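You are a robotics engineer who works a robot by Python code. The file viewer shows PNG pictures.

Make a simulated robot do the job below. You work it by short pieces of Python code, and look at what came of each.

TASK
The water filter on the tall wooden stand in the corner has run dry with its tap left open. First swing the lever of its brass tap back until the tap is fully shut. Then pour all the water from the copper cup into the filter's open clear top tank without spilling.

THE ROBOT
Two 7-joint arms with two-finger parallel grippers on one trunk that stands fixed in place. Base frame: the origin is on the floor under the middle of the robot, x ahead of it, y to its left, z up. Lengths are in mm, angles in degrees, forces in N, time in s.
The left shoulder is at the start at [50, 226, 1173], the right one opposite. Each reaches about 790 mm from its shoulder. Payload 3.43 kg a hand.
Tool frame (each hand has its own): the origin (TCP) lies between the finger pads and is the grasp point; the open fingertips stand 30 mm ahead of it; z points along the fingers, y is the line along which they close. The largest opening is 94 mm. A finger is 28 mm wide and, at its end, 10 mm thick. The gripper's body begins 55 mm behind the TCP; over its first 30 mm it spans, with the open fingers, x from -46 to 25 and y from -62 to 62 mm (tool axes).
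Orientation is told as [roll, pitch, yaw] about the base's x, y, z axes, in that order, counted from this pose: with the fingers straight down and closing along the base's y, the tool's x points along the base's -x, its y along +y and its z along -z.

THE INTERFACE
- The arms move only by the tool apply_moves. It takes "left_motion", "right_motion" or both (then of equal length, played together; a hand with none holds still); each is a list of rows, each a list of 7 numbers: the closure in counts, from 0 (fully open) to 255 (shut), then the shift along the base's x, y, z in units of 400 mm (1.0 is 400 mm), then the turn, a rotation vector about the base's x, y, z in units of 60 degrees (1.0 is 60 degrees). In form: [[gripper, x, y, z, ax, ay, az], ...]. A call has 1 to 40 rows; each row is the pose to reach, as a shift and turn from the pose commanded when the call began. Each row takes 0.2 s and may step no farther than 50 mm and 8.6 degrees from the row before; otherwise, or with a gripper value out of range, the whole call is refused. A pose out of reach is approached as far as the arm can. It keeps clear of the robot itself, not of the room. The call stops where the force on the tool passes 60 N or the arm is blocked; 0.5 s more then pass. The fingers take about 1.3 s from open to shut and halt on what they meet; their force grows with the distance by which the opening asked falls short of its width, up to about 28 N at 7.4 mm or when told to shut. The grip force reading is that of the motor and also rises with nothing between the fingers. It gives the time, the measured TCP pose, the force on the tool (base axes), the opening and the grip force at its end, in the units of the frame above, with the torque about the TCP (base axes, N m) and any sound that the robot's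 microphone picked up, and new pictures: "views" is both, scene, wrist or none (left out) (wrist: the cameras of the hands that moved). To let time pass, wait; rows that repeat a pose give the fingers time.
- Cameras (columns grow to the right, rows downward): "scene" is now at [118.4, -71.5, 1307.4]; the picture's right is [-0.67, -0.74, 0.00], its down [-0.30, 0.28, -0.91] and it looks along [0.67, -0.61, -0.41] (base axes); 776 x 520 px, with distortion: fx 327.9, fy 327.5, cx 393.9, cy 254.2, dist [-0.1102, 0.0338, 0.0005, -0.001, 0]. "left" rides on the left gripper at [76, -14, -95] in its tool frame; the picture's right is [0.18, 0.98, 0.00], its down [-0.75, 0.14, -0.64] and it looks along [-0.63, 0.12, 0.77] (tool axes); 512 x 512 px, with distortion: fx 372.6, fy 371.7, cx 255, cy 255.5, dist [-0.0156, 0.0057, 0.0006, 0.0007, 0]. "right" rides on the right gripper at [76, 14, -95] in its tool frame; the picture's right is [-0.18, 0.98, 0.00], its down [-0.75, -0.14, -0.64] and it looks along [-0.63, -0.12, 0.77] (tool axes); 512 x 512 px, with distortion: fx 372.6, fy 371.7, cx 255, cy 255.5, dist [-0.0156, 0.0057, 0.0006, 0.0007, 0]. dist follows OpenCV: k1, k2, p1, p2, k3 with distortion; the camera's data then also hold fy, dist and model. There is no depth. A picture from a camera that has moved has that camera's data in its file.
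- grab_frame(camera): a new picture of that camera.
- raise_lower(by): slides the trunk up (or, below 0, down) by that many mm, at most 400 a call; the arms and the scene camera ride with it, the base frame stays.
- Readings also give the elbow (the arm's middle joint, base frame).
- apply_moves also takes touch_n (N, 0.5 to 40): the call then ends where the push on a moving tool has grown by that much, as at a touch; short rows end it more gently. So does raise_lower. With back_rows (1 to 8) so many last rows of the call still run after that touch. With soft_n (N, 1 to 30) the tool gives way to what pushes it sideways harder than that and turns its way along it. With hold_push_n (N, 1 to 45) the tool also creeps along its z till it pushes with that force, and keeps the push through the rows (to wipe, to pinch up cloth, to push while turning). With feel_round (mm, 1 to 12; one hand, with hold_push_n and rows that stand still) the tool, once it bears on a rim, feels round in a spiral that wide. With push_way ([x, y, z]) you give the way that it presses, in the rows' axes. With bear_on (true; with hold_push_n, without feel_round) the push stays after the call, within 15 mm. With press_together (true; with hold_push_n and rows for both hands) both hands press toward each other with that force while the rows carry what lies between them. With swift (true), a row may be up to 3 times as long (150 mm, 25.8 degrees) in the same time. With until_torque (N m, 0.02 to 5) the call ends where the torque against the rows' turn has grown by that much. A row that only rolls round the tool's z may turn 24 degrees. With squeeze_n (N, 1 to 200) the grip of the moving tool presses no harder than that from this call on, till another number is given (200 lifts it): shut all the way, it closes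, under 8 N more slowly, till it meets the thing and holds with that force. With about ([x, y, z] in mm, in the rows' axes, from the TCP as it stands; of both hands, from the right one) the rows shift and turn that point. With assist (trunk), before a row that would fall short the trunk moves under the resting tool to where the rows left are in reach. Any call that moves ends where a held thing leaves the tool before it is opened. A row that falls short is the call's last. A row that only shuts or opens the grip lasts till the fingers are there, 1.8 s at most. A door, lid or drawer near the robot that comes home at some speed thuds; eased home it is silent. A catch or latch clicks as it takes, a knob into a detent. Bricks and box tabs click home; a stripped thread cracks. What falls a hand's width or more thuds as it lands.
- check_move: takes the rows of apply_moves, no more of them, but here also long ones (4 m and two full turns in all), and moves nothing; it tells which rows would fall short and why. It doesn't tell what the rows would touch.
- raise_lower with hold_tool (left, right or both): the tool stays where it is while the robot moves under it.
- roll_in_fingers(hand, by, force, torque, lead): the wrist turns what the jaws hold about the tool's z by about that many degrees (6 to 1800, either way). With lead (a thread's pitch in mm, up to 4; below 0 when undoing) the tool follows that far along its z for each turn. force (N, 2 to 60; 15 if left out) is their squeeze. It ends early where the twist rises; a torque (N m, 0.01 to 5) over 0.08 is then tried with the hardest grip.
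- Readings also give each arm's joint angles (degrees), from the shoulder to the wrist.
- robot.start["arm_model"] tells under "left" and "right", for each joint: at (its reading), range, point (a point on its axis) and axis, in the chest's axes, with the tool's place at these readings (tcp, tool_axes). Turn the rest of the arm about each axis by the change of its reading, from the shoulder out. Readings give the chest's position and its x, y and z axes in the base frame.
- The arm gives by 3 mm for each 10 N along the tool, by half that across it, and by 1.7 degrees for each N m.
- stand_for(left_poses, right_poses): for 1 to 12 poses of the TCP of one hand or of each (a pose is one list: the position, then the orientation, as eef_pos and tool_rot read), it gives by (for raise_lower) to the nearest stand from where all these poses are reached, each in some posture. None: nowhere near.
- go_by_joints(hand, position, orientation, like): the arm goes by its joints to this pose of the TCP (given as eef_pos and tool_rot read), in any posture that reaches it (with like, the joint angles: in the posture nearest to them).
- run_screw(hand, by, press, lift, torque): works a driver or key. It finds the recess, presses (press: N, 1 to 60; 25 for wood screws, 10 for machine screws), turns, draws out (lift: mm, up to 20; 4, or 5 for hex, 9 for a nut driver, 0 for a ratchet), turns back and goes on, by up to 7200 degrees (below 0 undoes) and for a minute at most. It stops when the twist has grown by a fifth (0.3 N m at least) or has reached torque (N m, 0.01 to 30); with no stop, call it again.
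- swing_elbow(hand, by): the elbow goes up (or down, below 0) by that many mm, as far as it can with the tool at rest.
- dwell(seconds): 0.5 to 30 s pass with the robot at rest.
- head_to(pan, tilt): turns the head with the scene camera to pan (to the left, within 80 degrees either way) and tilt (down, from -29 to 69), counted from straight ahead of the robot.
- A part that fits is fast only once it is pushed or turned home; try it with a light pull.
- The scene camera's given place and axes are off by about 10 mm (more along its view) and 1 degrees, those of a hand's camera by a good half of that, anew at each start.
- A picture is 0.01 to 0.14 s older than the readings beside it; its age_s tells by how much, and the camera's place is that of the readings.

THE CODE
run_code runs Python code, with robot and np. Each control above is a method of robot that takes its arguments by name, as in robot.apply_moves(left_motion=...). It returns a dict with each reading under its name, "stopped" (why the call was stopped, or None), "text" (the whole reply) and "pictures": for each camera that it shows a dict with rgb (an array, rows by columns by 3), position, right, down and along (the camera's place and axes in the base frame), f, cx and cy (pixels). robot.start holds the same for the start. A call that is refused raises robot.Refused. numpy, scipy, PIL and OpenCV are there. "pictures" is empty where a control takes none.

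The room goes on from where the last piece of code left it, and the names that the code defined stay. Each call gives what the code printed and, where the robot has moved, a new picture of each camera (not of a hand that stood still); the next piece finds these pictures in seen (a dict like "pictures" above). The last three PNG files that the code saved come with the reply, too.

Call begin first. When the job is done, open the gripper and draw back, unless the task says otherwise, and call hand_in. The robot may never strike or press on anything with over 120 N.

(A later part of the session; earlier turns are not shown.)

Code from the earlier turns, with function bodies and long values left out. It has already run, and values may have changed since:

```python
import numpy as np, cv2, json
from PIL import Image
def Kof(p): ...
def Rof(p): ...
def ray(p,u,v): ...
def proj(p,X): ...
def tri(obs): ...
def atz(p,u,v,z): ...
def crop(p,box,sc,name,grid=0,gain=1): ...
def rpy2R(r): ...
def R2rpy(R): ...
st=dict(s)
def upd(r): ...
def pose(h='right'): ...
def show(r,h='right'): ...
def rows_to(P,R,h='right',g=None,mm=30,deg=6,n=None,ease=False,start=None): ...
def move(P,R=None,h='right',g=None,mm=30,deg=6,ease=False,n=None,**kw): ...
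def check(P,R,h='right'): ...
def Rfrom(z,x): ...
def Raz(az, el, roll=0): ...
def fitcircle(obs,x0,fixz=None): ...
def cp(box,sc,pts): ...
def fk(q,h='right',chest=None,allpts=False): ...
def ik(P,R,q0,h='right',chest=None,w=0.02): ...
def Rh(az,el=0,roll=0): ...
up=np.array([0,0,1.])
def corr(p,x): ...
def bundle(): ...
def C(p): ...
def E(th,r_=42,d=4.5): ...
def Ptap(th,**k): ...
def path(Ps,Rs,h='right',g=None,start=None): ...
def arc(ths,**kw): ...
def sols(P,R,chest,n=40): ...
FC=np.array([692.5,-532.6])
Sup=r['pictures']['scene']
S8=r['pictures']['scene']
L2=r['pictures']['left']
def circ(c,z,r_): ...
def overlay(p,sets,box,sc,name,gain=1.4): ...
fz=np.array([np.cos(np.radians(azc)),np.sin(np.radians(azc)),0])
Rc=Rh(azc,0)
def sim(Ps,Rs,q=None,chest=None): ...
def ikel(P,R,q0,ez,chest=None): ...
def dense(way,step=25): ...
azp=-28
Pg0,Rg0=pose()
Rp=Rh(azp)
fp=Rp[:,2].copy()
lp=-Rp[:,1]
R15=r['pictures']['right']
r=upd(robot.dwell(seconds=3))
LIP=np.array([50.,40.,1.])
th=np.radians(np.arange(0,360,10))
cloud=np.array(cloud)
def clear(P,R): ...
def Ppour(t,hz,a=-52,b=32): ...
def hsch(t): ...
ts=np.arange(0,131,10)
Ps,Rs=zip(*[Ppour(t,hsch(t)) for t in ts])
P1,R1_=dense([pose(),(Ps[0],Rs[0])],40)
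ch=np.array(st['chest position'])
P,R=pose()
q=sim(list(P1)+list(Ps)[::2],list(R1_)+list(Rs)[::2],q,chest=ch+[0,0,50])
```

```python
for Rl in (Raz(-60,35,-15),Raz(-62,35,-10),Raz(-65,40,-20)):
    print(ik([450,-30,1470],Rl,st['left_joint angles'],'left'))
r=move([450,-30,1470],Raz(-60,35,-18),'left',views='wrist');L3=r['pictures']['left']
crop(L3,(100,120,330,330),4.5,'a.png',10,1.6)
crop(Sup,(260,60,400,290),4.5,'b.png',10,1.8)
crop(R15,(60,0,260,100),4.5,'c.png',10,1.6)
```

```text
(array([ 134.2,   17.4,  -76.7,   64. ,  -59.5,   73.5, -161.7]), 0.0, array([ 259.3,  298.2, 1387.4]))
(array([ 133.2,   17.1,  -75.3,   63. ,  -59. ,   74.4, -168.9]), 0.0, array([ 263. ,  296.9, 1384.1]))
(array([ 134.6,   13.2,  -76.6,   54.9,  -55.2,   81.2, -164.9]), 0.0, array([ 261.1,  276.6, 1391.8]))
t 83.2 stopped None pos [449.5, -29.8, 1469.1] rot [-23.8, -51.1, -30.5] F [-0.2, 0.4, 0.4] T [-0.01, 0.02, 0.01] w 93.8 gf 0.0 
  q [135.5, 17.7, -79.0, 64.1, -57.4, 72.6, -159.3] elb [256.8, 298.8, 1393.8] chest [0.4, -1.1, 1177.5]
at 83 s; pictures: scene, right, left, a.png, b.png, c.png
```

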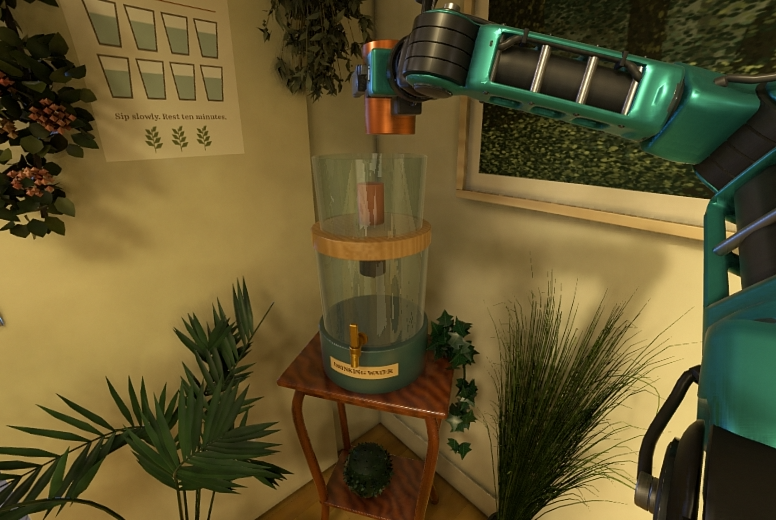

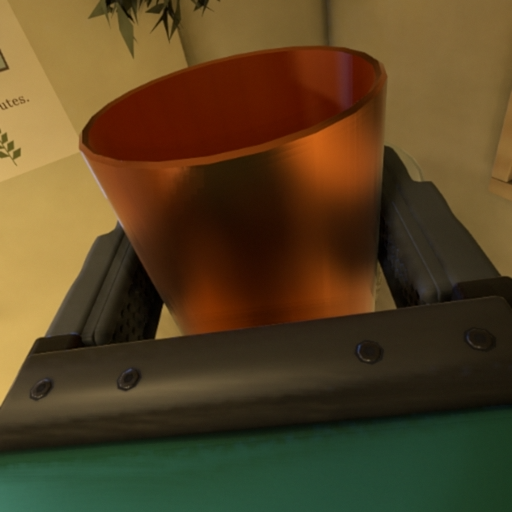

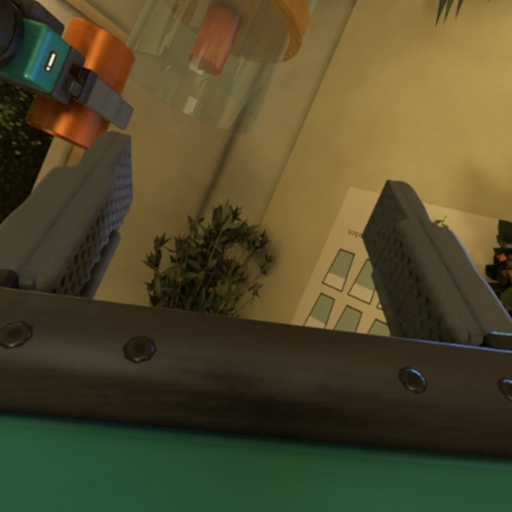

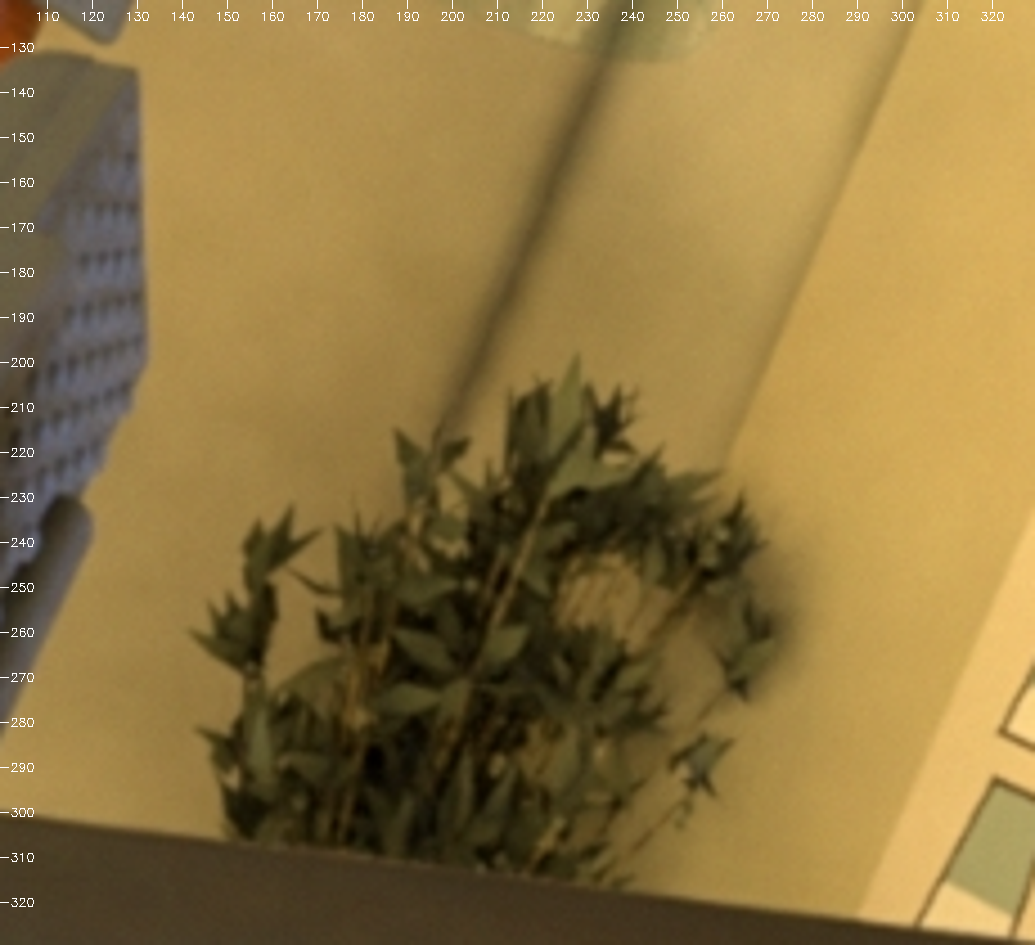

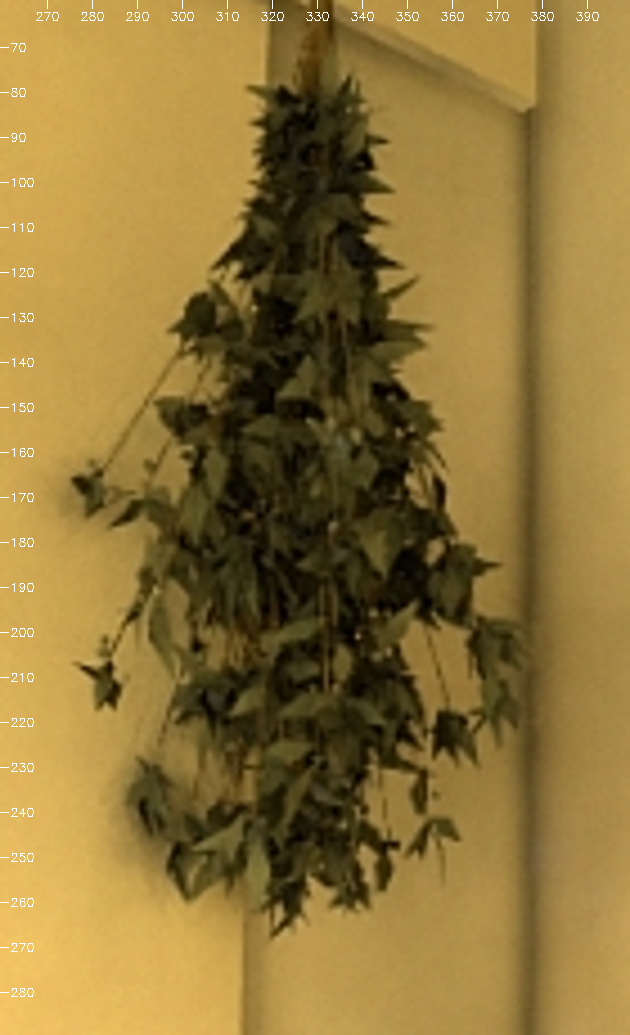

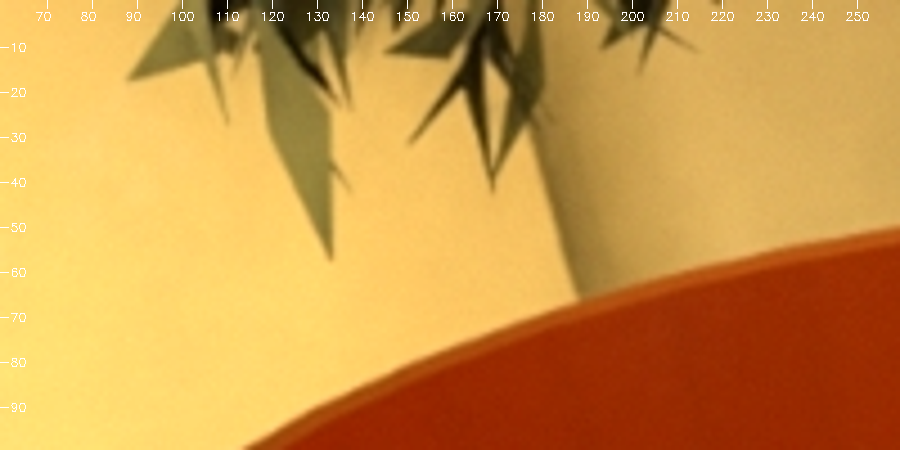

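```python
print(tri([(C(Sup),318,262),(C(R15),133,57),(L3,227.5,199)]),tri([(C(Sup),357,254),(L3,188,215),(C(R15),202,15)]))
azp=-20;Rp=Rh(azp);fp=Rp[:,2].copy();lp=-Rp[:,1]
r=move([450,-30,1470],Raz(-61,45,-16),'left')
r=upd(robot.swing_elbow(hand='right',by=-45));show(r)
def hsch(t): return np.interp(t,[0,20,40,50,60,70,80,90,100,115,130],[152,142,116,98,78,62,51,44,42,42,50])
Ps,Rs=zip(*[Ppour(t,hsch(t)) for t in ts])
print([round(clear(P,R)) for P,R in zip(Ps,Rs)])
P1,R1_=dense([pose(),(Ps[0],Rs[0])],40)
sim(list(P1)+list(Ps)[::2],list(R1_)+list(Rs)[::2])
print(robot.check_move(right_motion=path(Ps,Rs))['text'])
```

```text
(array([ 787.6, -450.3, 1413.8]), [4.0, 1.3, 4.8]) (array([ 767.5, -526.3, 1444.3]), [20.0, 20.7, 15.5])
t 84.0 stopped None pos [450.4, -30.5, 1471.2] rot [-15.1, -42.9, -39.1] F [1.1, 0.1, -0.4] T [-0.01, -0.02, 0.03] w 93.8 gf 0.1 
  q [137.5, 9.6, -79.5, 49.6, -55.5, 86.2, -167.4] elb [250.5, 254.8, 1403.0] chest [0.4, -1.1, 1177.5]
t 85.2 stopped None pos [499.7, -420.7, 1394.3] rot [-1.3, 89.9, 150.7] F [0.3, 0.4, -2.6] T [0.02, 0.04, -0.02] w 81.3 gf 27.5 
  q [-30.2, 111.0, 63.6, 110.9, 37.2, -72.0, -111.9] elb [120.6, -505.1, 1284.3] chest [0.4, -1.0, 1177.7]
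[28, 29, 30, 23, 20, 22, 24, 19, 18, 20, 23, 27, 21, 19]
[ 533. -426. 1393.] [ -34.  114.   63.  105.   36.  -66. -111.] 0.0 [ 135. -497. 1289.]
[ 567. -431. 1391.] [ -37.  117.   63.   98.   36.  -60. -110.] 0.0 [ 151. -488. 1296.]
[ 600. -436. 1389.] [ -41.  121.   62.   90.   36.  -53. -110.] 0.0 [ 170. -478. 1301.]
[ 634. -442. 1388.] [ -45.  125.   62.   81.   37.  -46. -110.] 0.0 [ 190. -465. 1306.]
[ 667. -447. 1386.] [ -49.  130.   63.   71.   40.  -39. -112.] 0.0 [ 212. -449. 1309.]
[ 667. -447. 1386.] [ -49.  130.   63.   71.   40.  -39. -112.] 0.0 [ 212. -449. 1309.]
[ 672. -433. 1393.] [-52. 131.  69.  70.  39. -42. -95.] 0.0 [ 223. -443. 1304.]
[ 675. -425. 1387.] [-56. 131.  74.  71.  36. -44. -75.] 0.0 [ 230. -443. 1294.]
[ 675. -425. 1372.] [-60. 129.  80.  73.  33. -46. -55.] 0.0 [ 232. -449. 1277.]
[ 673. -432. 1366.] [-64. 128.  85.  74.  31. -46. -37.] 0.0 [ 232. -455. 1264.]
[ 668. -445. 1374.] [-66. 127.  90.  73.  32. -46. -22.] 0.0 [ 230. -459. 1258.]
[ 662. -463. 1388.] [-66. 126.  93.  71.  35. -45.  -8.] 0.0 [ 227. -462. 1257.]
every row is in reach
at 85 s; pictures: scene, right, left
```

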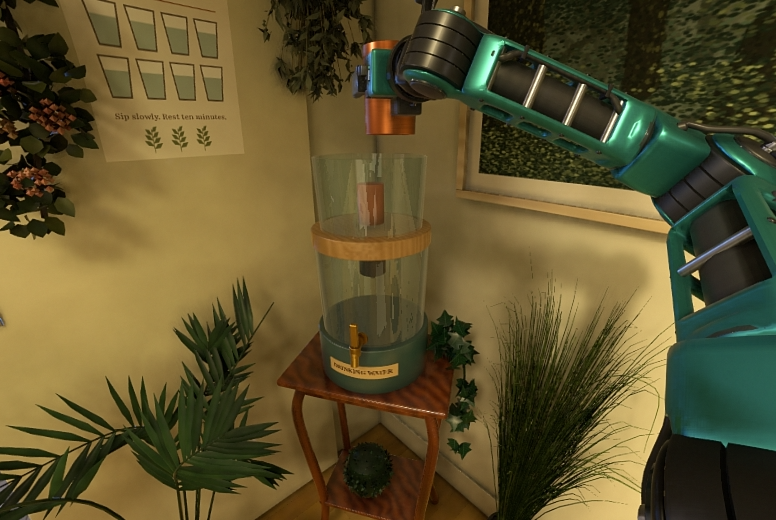

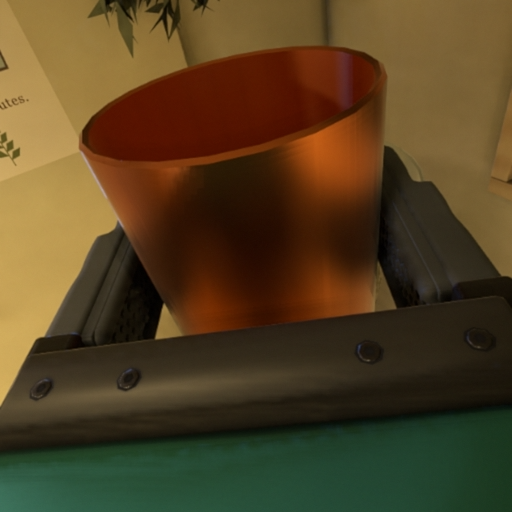

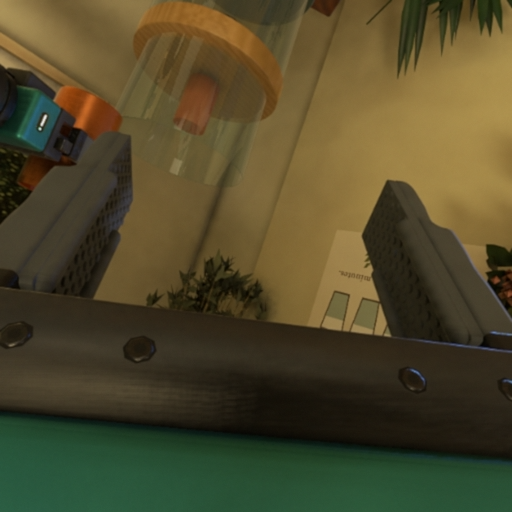

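```python
r=move(*Ppour(0,hsch(0)),mm=14,ease=True)
r=upd(robot.swing_elbow(hand='right',by=20));show(r)
def tilt(t0,t1,step,hold=0,**kw):
    n=int(np.ceil(abs(t1-t0)/step));tt=list(np.linspace(t0,t1,n+1)[1:])+[t1]*hold
    Ps,Rs=zip(*[Ppour(t,hsch(t)) for t in tt])
    r=upd(robot.apply_moves(right_motion=path(Ps,Rs),**kw));show(r)
    P,R=pose();lip=P+R@LIP;d=lip-np.r_[FC,1284]
    print('tilt',round(np.degrees(np.arccos(R[2,0])),1),'lip f,l,h',round(d@fp,1),round(d@lp,1),round(d[2],1),'clear',round(clear(P,R),1))
    return r
r=tilt(0,45,3,views='both');R16=r['pictures']['right'];S16=r['pictures']['scene']
L16=robot.grab_frame(camera='left')['pictures']['left']
overlay(C(R16),[circ(FC,1284,124),circ(FC,1219,30)],(0,0,512,360),2,'a.png',1.3)
crop(S16,(280,40,480,260),4.5,'b.png',10,1.3)
crop(L16,(80,40,310,290),4,'c.png',10,1.5)
```

```text
t 89.4 stopped None pos [669.6, -447.2, 1387.4] rot [71.0, 89.9, -129.0] F [0.6, -0.5, -3.8] T [0.01, -0.01, 0.01] w 81.3 gf 28.0 
  q [-48.2, 130.2, 61.9, 70.6, 39.9, -39.0, -111.9] elb [212.6, -446.5, 1311.6] chest [0.2, -0.6, 1179.2]
t 90.3 stopped None pos [669.5, -447.2, 1387.4] rot [72.9, 90.1, -127.1] F [-0.3, 0.1, -3.0] T [-0.01, -0.01, -0.01] w 81.3 gf 27.2 
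  q [-43.2, 132.3, 52.4, 70.8, 41.3, -36.5, -106.7] elb [209.5, -442.0, 1329.3] chest [1.1, -0.5, 1178.9]
t 93.5 stopped None pos [674.1, -425.7, 1383.4] rot [-90.1, 45.1, 69.9] F [-0.7, 0.1, -3.0] T [-0.05, 0.04, 0.01] w 81.3 gf 27.5 
  q [-50.2, 131.7, 64.1, 71.9, 37.2, -41.8, -64.4] elb [223.8, -438.3, 1312.8] chest [1.2, -0.4, 1178.9]
tilt 44.9 lip f,l,h -52.9 30.5 106.6 clear 18.9
at 94 s; pictures: scene, right, a.png, b.png, c.png
```

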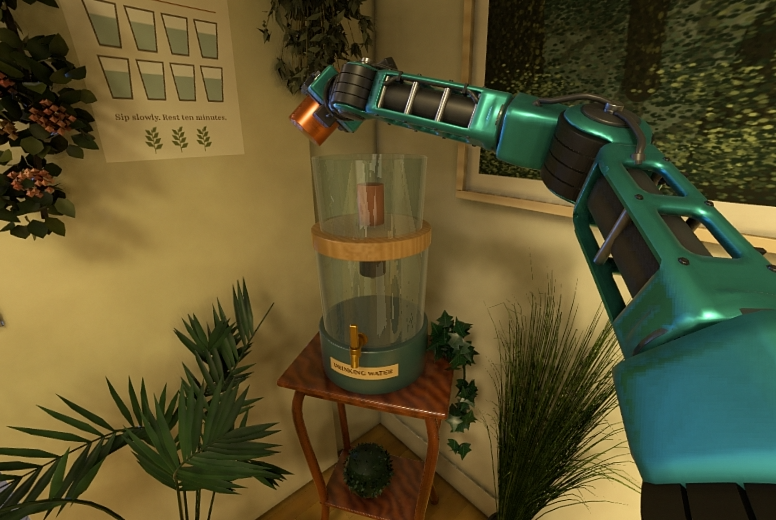

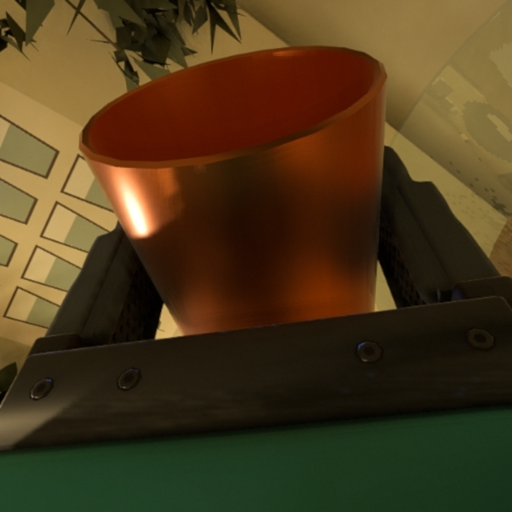

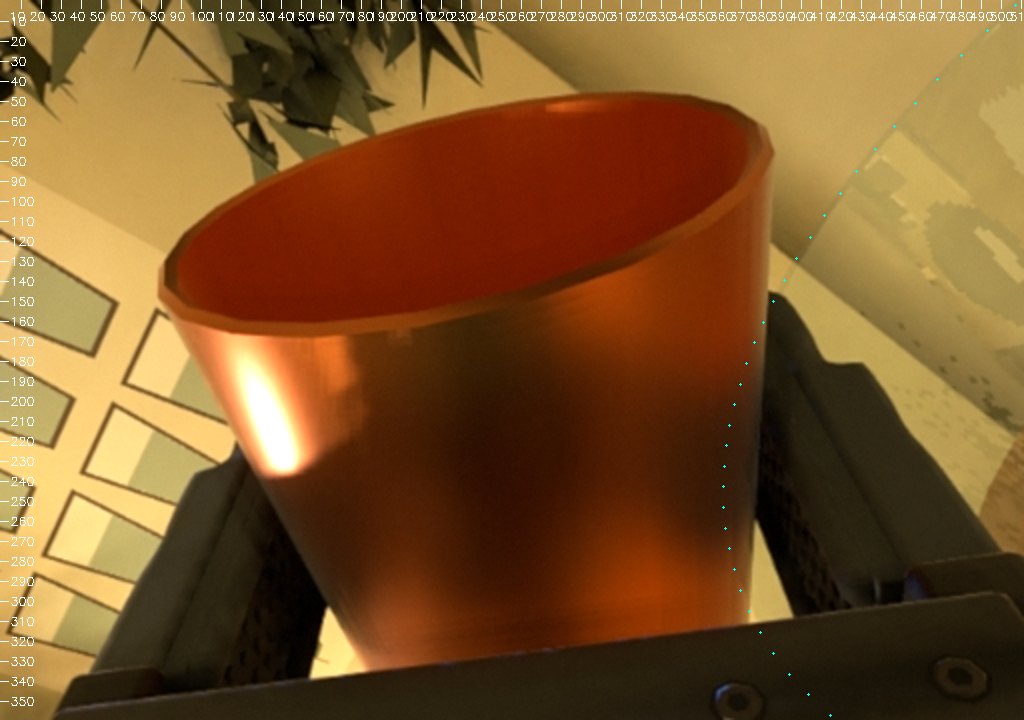

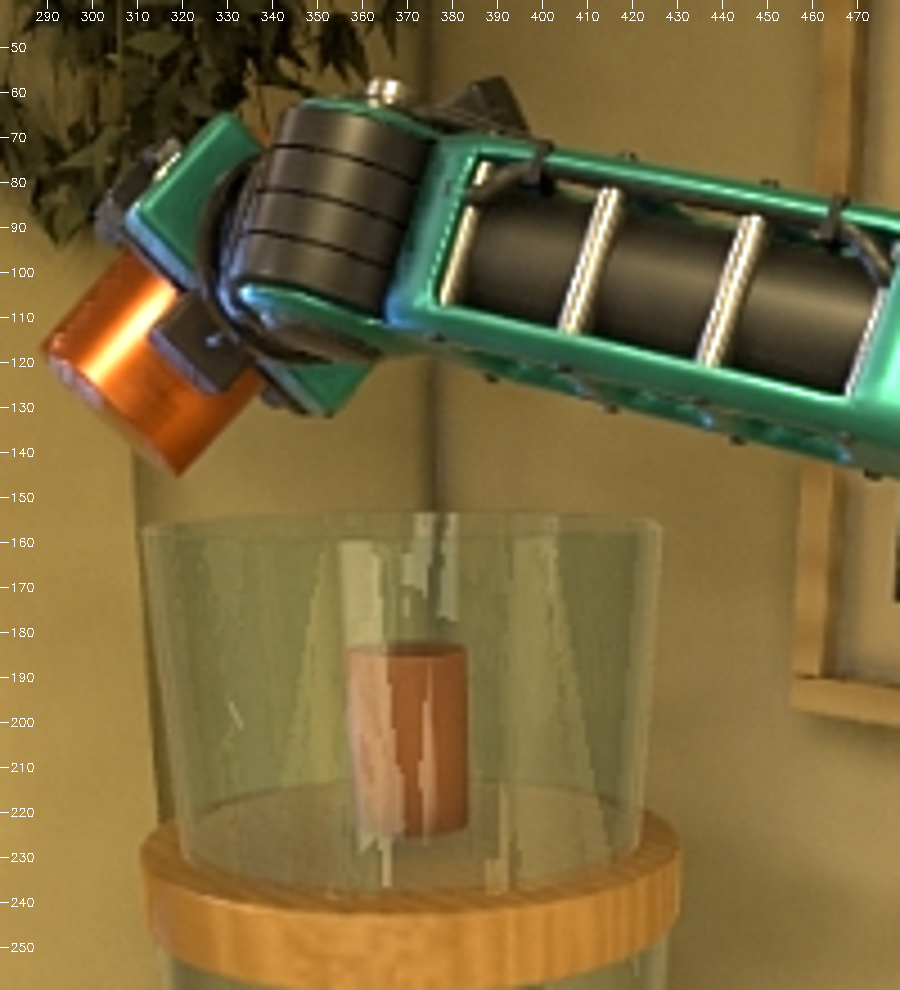

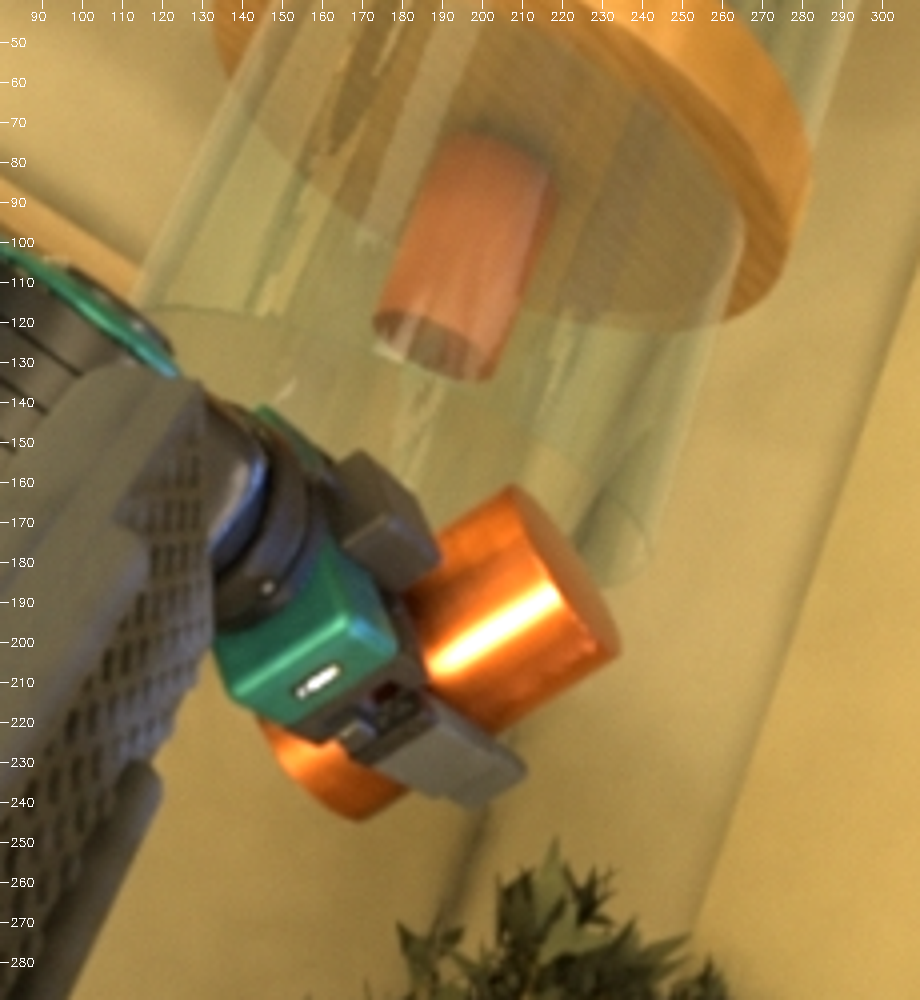

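```python
r=tilt(45,62,1.5)
r=tilt(62,72,0.7,hold=3,views='both');R17=r['pictures']['right'];S17=r['pictures']['scene']
crop(S17,(280,40,480,260),4.5,'b.png',10,1.3)
print([l for l in r['text'].split('\n') if 'sound' in l or 'hear' in l])
```

```text
t 96.7 stopped None pos [674.8, -424.4, 1371.4] rot [-90.0, 28.2, 70.1] F [1.1, 0.4, -3.4] T [-0.09, 0.02, -0.04] w 81.3 gf 27.7 
  q [-52.8, 130.4, 66.9, 73.4, 34.6, -42.8, -46.8] elb [224.8, -445.8, 1301.2] chest [1.1, -0.4, 1178.5]
tilt 61.8 lip f,l,h -52.5 32.7 75.8 clear 25.8
t 100.8 stopped None pos [674.1, -427.2, 1367.0] rot [-89.7, 17.8, 70.1] F [-0.2, -0.3, -2.9] T [-0.03, 0.0, 0.01] w 81.3 gf 27.6 
  q [-52.5, 130.0, 66.1, 73.6, 34.8, -42.3, -36.3] elb [221.7, -445.7, 1300.2] chest [-0.6, -0.2, 1177.9]
tilt 72.2 lip f,l,h -52.4 32.9 60.2 clear 19.9
[]
at 101 s; pictures: scene, right, b.png
```

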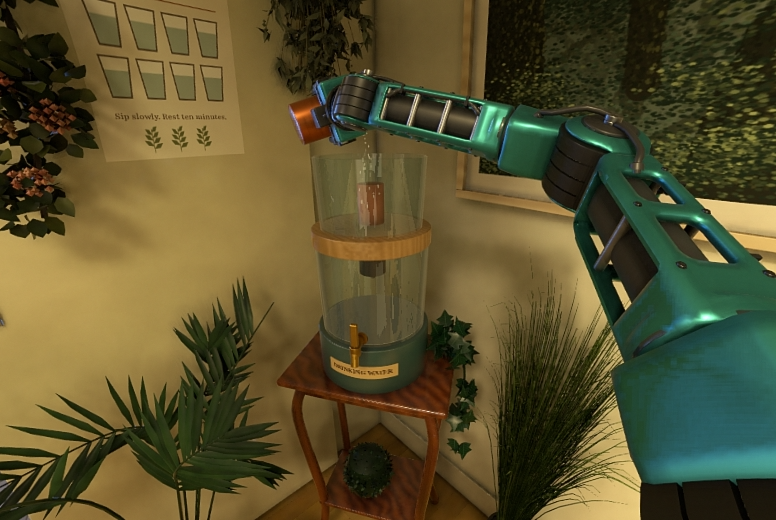

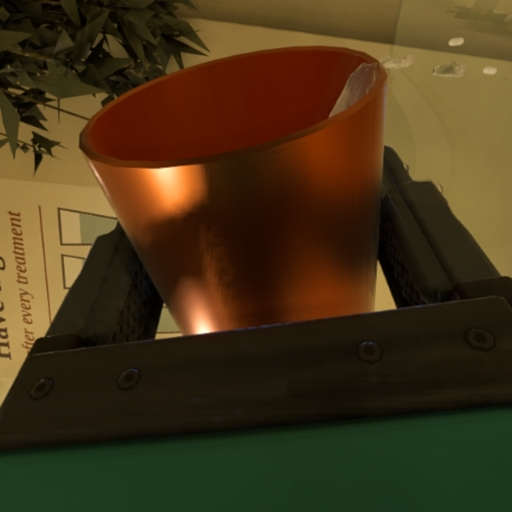

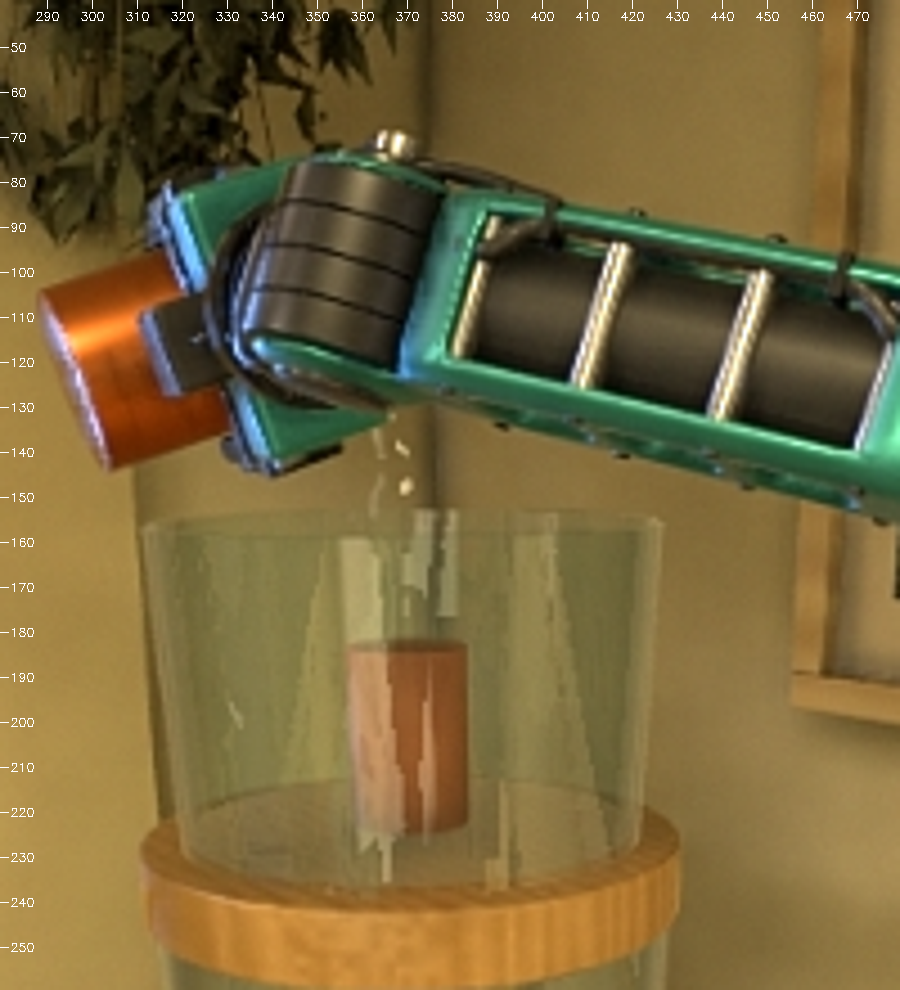

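```python
r=tilt(72,84,0.6,views='both');R18=r['pictures']['right'];S18=r['pictures']['scene']
crop(S18,(280,40,480,260),4.5,'a.png',10,1.3)
r=tilt(84,100,0.8,hold=3,views='both');S19=r['pictures']['scene']
crop(S19,(280,40,480,260),4.5,'b.png',10,1.3)
Image.fromarray(R18['rgb']).save('c.png')
```

```text
t 109.4 stopped None pos [671.7, -434.6, 1366.7] rot [-90.3, 5.8, 69.8] F [0.1, 0.6, -2.2] T [-0.02, 0.0, -0.05] w 81.2 gf 27.5 
  q [-51.8, 129.3, 64.7, 73.8, 34.0, -41.4, -23.4] elb [215.0, -447.8, 1298.3] chest [-0.7, -0.2, 1177.9]
tilt 84.2 lip f,l,h -52.0 31.2 48.0 clear 19.6
t 115.2 stopped None pos [668.6, -444.5, 1373.7] rot [-89.9, -10.0, 69.8] F [0.2, 0.6, -2.2] T [-0.04, -0.01, -0.01] w 81.2 gf 27.0 
  q [-50.1, 128.9, 63.6, 72.7, 37.1, -40.1, -10.2] elb [215.1, -452.3, 1303.9] chest [-0.7, -0.1, 1177.8]
tilt 100.0 lip f,l,h -51.8 32.3 41.6 clear 22.4
at 115 s; pictures: scene, right, a.png, b.png, c.png
```

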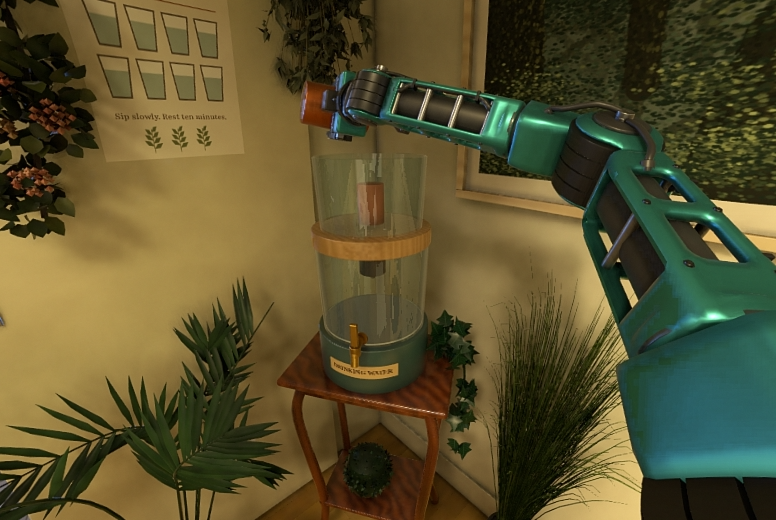

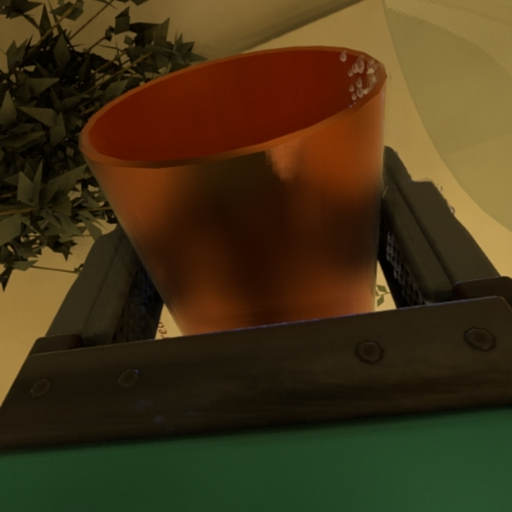

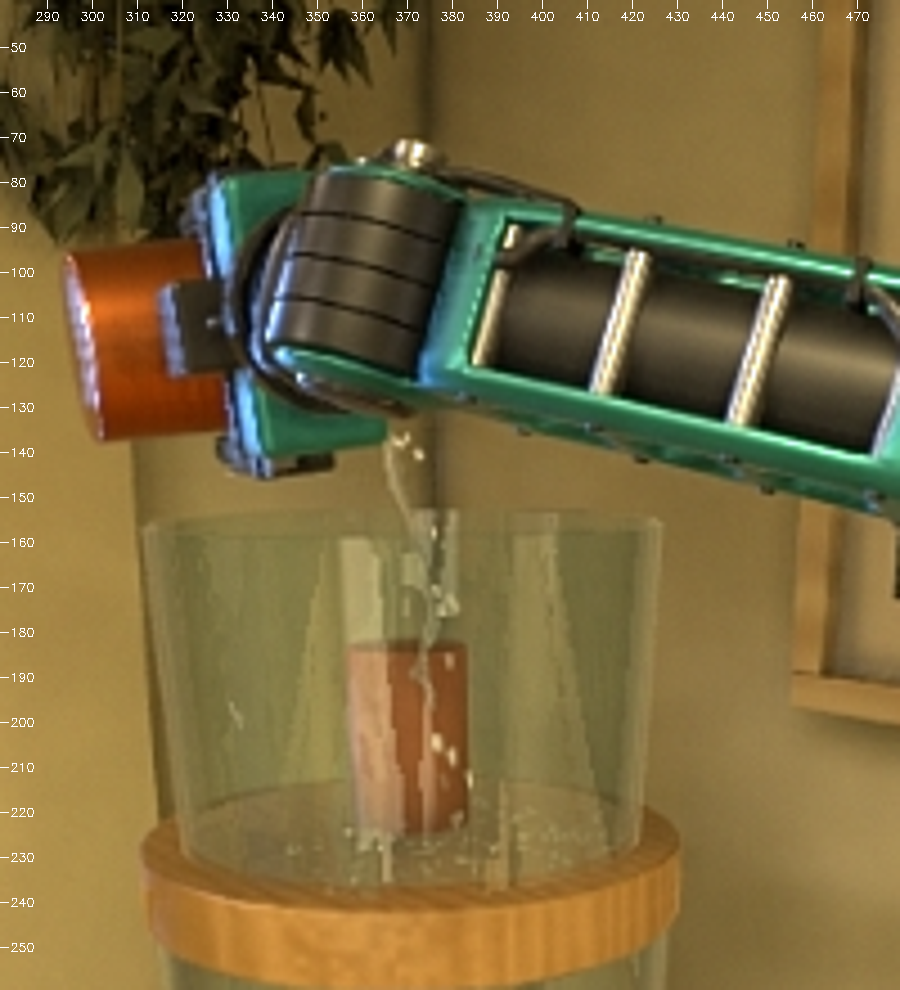

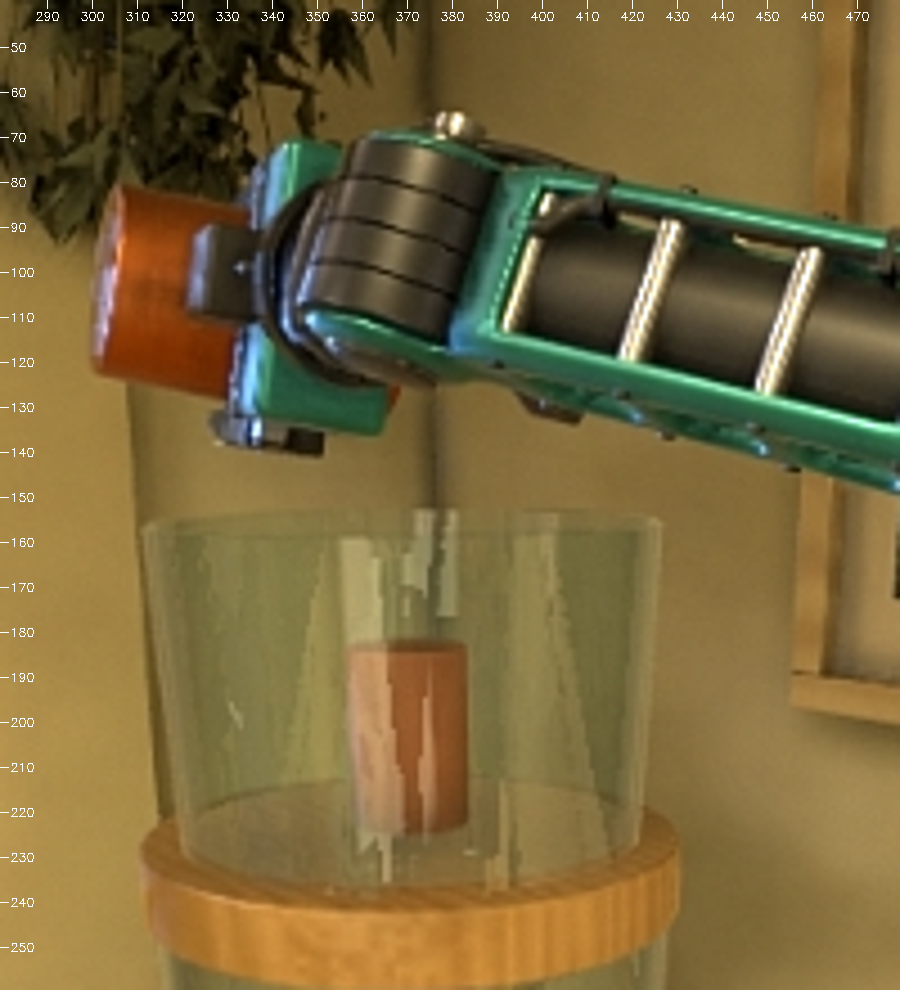

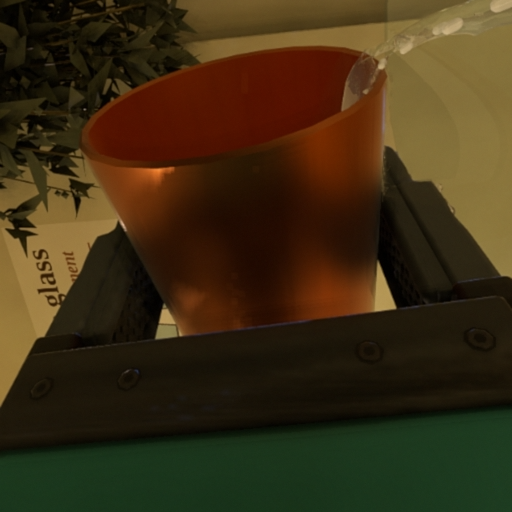

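```python
r=tilt(100,125,1.5)
r=upd(robot.dwell(seconds=5));show(r)
S20=robot.grab_frame(camera='scene')['pictures']['scene']
crop(S20,(280,40,480,400),3,'b.png',10,1.3)
```

```text
t 119.2 stopped None pos [658.6, -466.4, 1392.2] rot [-90.3, -35.1, 70.4] F [-0.3, -0.9, -1.9] T [-0.02, 0.05, 0.01] w 81.2 gf 26.7 
  q [-49.7, 126.9, 66.5, 70.5, 40.9, -38.4, 7.5] elb [203.0, -456.5, 1301.5] chest [-0.8, -1.2, 1178.0]
tilt 125.1 lip f,l,h -53.2 32.7 46.7 clear 19.4
t 124.2 stopped None pos [658.9, -466.3, 1392.0] rot [-90.3, -34.9, 70.2] F [0.3, 0.2, -2.8] T [-0.04, 0.01, -0.03] w 81.2 gf 26.7 
  q [-49.7, 127.0, 66.5, 70.4, 40.9, -38.4, 7.4] elb [203.0, -456.5, 1301.5] chest [-0.7, -1.2, 1178.0]
at 124 s; pictures: scene, right, b.png
```

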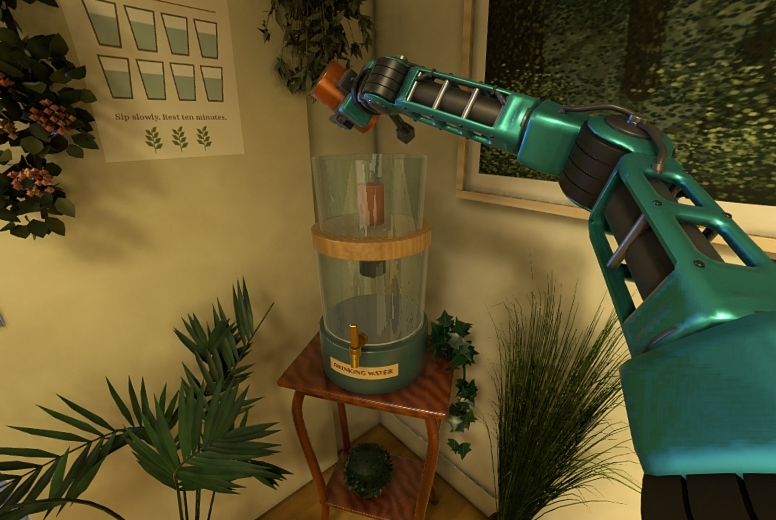

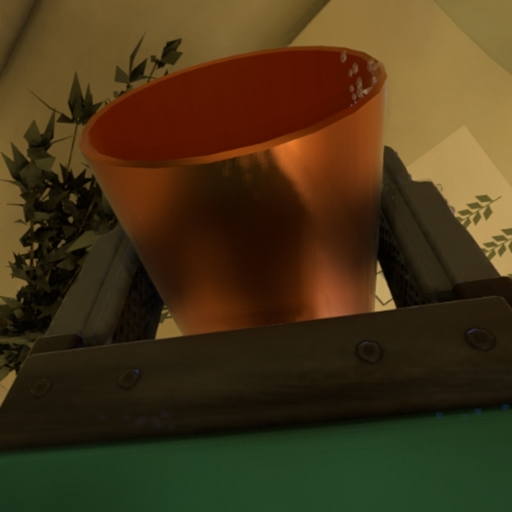

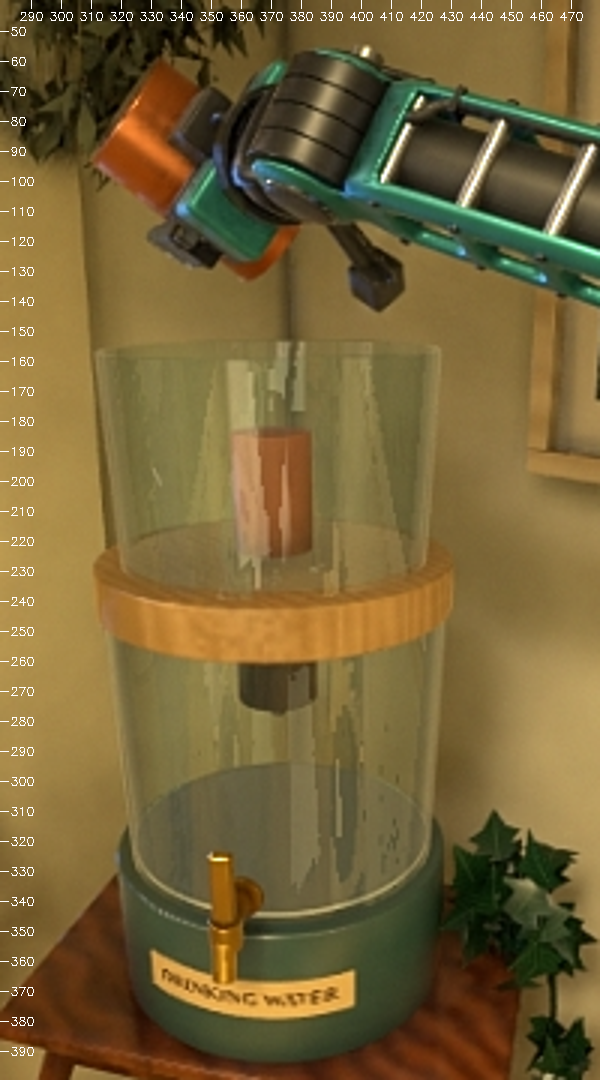

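```python
r=tilt(125,0,4)
r=move([500,-425,1390],Rh(-24),mm=18,ease=True)
r=upd(robot.dwell(seconds=3));show(r)
way=[pose(),(np.array([470,-455,1060.]),Rh(-23)),(Pg0+up*30-fz*50,Rc),(Pg0+up*12-fz*4,Rc),(Pg0,Rc),(Pg0-fz*120,Rc)]
Ps,Rs=dense(way,50);sim(Ps,Rs)
print(robot.check_move(right_motion=path(Ps,Rs))['text'])
```

```text
t 131.1 stopped None pos [667.5, -446.5, 1386.4] rot [-45.4, 89.8, 114.5] F [0.0, 0.3, -1.7] T [0.0, 0.03, -0.01] w 81.2 gf 27.0 
  q [-36.5, 136.8, 38.1, 70.8, 43.6, -32.0, -97.9] elb [198.7, -423.1, 1355.3] chest [-0.6, -1.2, 1178.2]
tilt 0.2 lip f,l,h -51.9 32.2 152.3 clear 28.5
t 134.4 stopped None pos [499.9, -424.6, 1390.1] rot [68.8, 89.7, -135.2] F [-0.2, -0.7, -1.7] T [0.0, -0.01, -0.01] w 81.2 gf 26.8 
  q [-5.7, 116.1, 32.4, 111.3, 41.9, -58.7, -104.5] elb [81.8, -494.2, 1320.4] chest [0.3, 0.1, 1176.7]
t 137.4 stopped None pos [499.9, -424.8, 1390.1] rot [70.6, 89.7, -133.3] F [-0.5, -0.4, -1.7] T [0.05, -0.02, 0.0] w 81.2 gf 27.3 
  q [-5.7, 116.1, 32.4, 111.3, 41.9, -58.7, -104.5] elb [81.8, -494.2, 1320.4] chest [0.3, 0.1, 1176.7]
[ 496. -429. 1343.] [  -6.  109.   29.  118.   34.  -61. -102.] 0.0 [  79. -509. 1283.]
[ 491. -433. 1296.] [  -8.  102.   26.  123.   25.  -62. -100.] 0.0 [  78. -521. 1245.]
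[ 487. -438. 1249.] [-10.  94.  23. 127.  16. -62. -99.] 0.0 [  74. -528. 1203.]
[ 483. -442. 1201.] [-13.  86.  21. 129.   6. -61. -99.] 0.0 [  66. -529. 1161.]
[ 479. -446. 1154.] [-17.  80.  17. 129.  -4. -59. -97.] 0.0 [  55. -526. 1125.]
[ 474. -451. 1107.] [-20.  74.  13. 128. -14. -56. -94.] 0.0 [  42. -519. 1095.]
[ 470. -455. 1060.] [-21.  68.   8. 125. -24. -52. -91.] 0.0 [  29. -508. 1064.]
[ 469. -462. 1019.] [-22.  62.   6. 120. -33. -45. -87.] 0.0 [  16. -496. 1041.]
[ 468. -469.  977.] [-22.  57.   4. 114. -44. -37. -81.] 0.0 [   5. -480. 1016.]
[ 467. -476.  936.] [-21.  50.   3. 107. -57. -29. -74.] 0.0 [  -2. -460.  989.]
[ 466. -482.  895.] [-20.  47.   1.  99. -75. -25. -57.] 0.0 [  -1. -448.  976.]
[ 465. -489.  853.] [-16.  50.  -8.  89. -92. -29. -36.] 0.0 [  14. -456.  981.]
[ 510. -500.  835.] [  -2.   47.  -17.   76. -100.  -27.  -28.] 0.0 [  61. -445.  966.]
[ 514. -501.  823.] [   0.   47.  -20.   72. -103.  -29.  -25.] 0.0 [  70. -442.  964.]
[ 475. -492.  823.] [-10.  48. -15.  81. -99. -32. -28.] 0.0 [  34. -449.  970.]
[ 436. -483.  823.] [-19.  50. -12.  88. -97. -35. -30.] 0.0 [   2. -454.  981.]
[ 397. -474.  823.] [-29.  50.  -9.  93. -97. -39. -31.] 0.0 [ -26. -458.  995.]
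every row is in reach
at 137 s; pictures: scene, right
```

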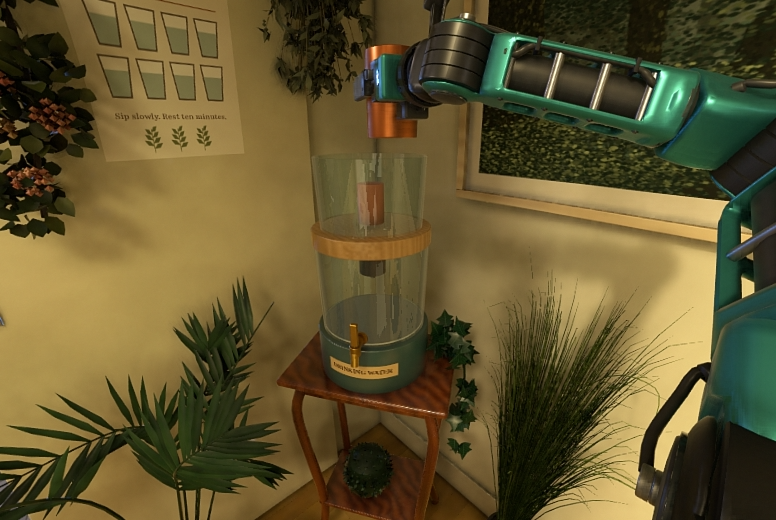

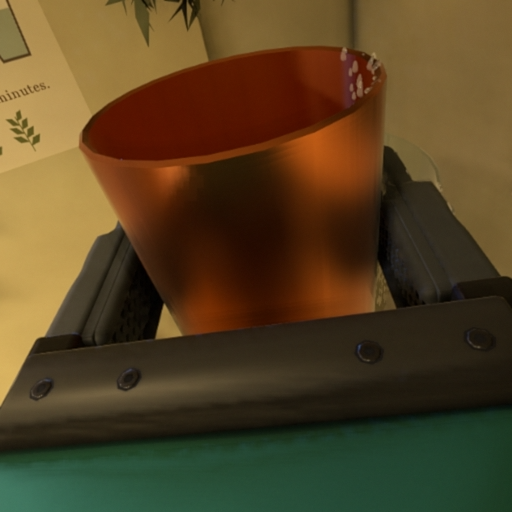

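```python
Pd=Pg0+np.array([-2.5,-6.5,0])
r=move([470,-455,1060],Rh(-23),mm=25,ease=True)
r=move(Pd+up*32-fz*45,Rc,mm=20,ease=True)
r=move(Pd+up*12,Rc,mm=7,touch_n=4,views='both')
```

```text
t 141.8 stopped None pos [469.0, -456.2, 1059.7] rot [-118.9, 89.8, 37.7] F [1.1, -0.4, -1.3] T [-0.01, 0.01, 0.0] w 81.2 gf 26.9 
  q [-20.0, 67.2, 7.1, 124.6, -25.0, -52.5, -90.9] elb [27.3, -504.9, 1063.6] chest [1.0, -0.2, 1179.3]
t 145.4 stopped None pos [469.2, -496.9, 855.8] rot [140.8, 89.7, -51.9] F [0.6, 0.3, -2.2] T [0.01, -0.01, 0.03] w 81.2 gf 27.4 
  q [-15.9, 45.0, -2.2, 87.3, -101.8, -22.9, -31.2] elb [6.6, -437.2, 964.6] chest [1.1, -0.4, 1179.3]
t 147.9 stopped None pos [509.8, -507.1, 835.9] rot [-27.6, 89.6, 139.4] F [0.4, 0.1, -2.9] T [-0.04, -0.02, -0.02] w 81.2 gf 26.9 
  q [-2.9, 44.6, -11.8, 74.6, -107.1, -23.9, -23.9] elb [61.3, -436.0, 958.2] chest [1.1, -0.2, 1179.3]
at 148 s; pictures: scene, right
```

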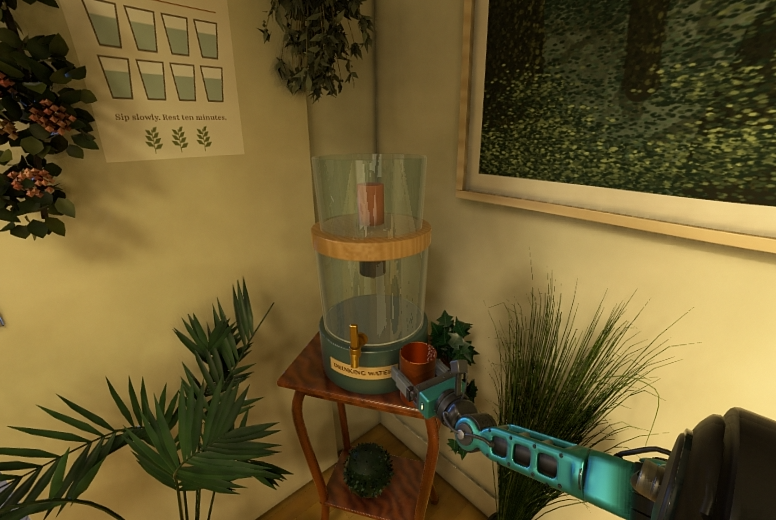

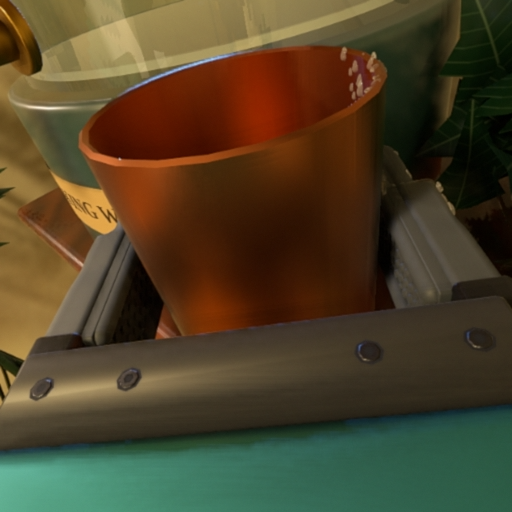

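```python
r=move(Pd-up*4,Rc,mm=1.5,touch_n=3)
r=upd(robot.dwell(seconds=1));show(r)
```

```text
t 150.6 stopped stopped in row 11 (right hand): the force on the tool changed by as much as was asked; the commanded pose now lies on the row's line, as far along as the tool got pos [511.9, -506.8, 823.4] rot [139.3, 89.7, -53.9] F [0.3, 0.1, -1.4] T [-0.06, -0.04, -0.02] w 81.2 gf 26.6 
  q [-0.8, 44.3, -15.1, 71.1, -109.8, -26.6, -20.7] elb [64.9, -432.0, 957.2] chest [0.9, -0.0, 1179.3]
t 151.6 stopped None pos [511.8, -506.8, 823.4] rot [145.6, 89.6, -47.4] F [-0.5, -0.6, -0.2] T [-0.08, -0.03, 0.0] w 81.2 gf 27.4 
  q [-0.8, 44.3, -15.1, 71.1, -109.8, -26.7, -20.7] elb [64.9, -432.0, 957.2] chest [0.9, -0.1, 1179.3]
at 152 s; pictures: scene, right
```

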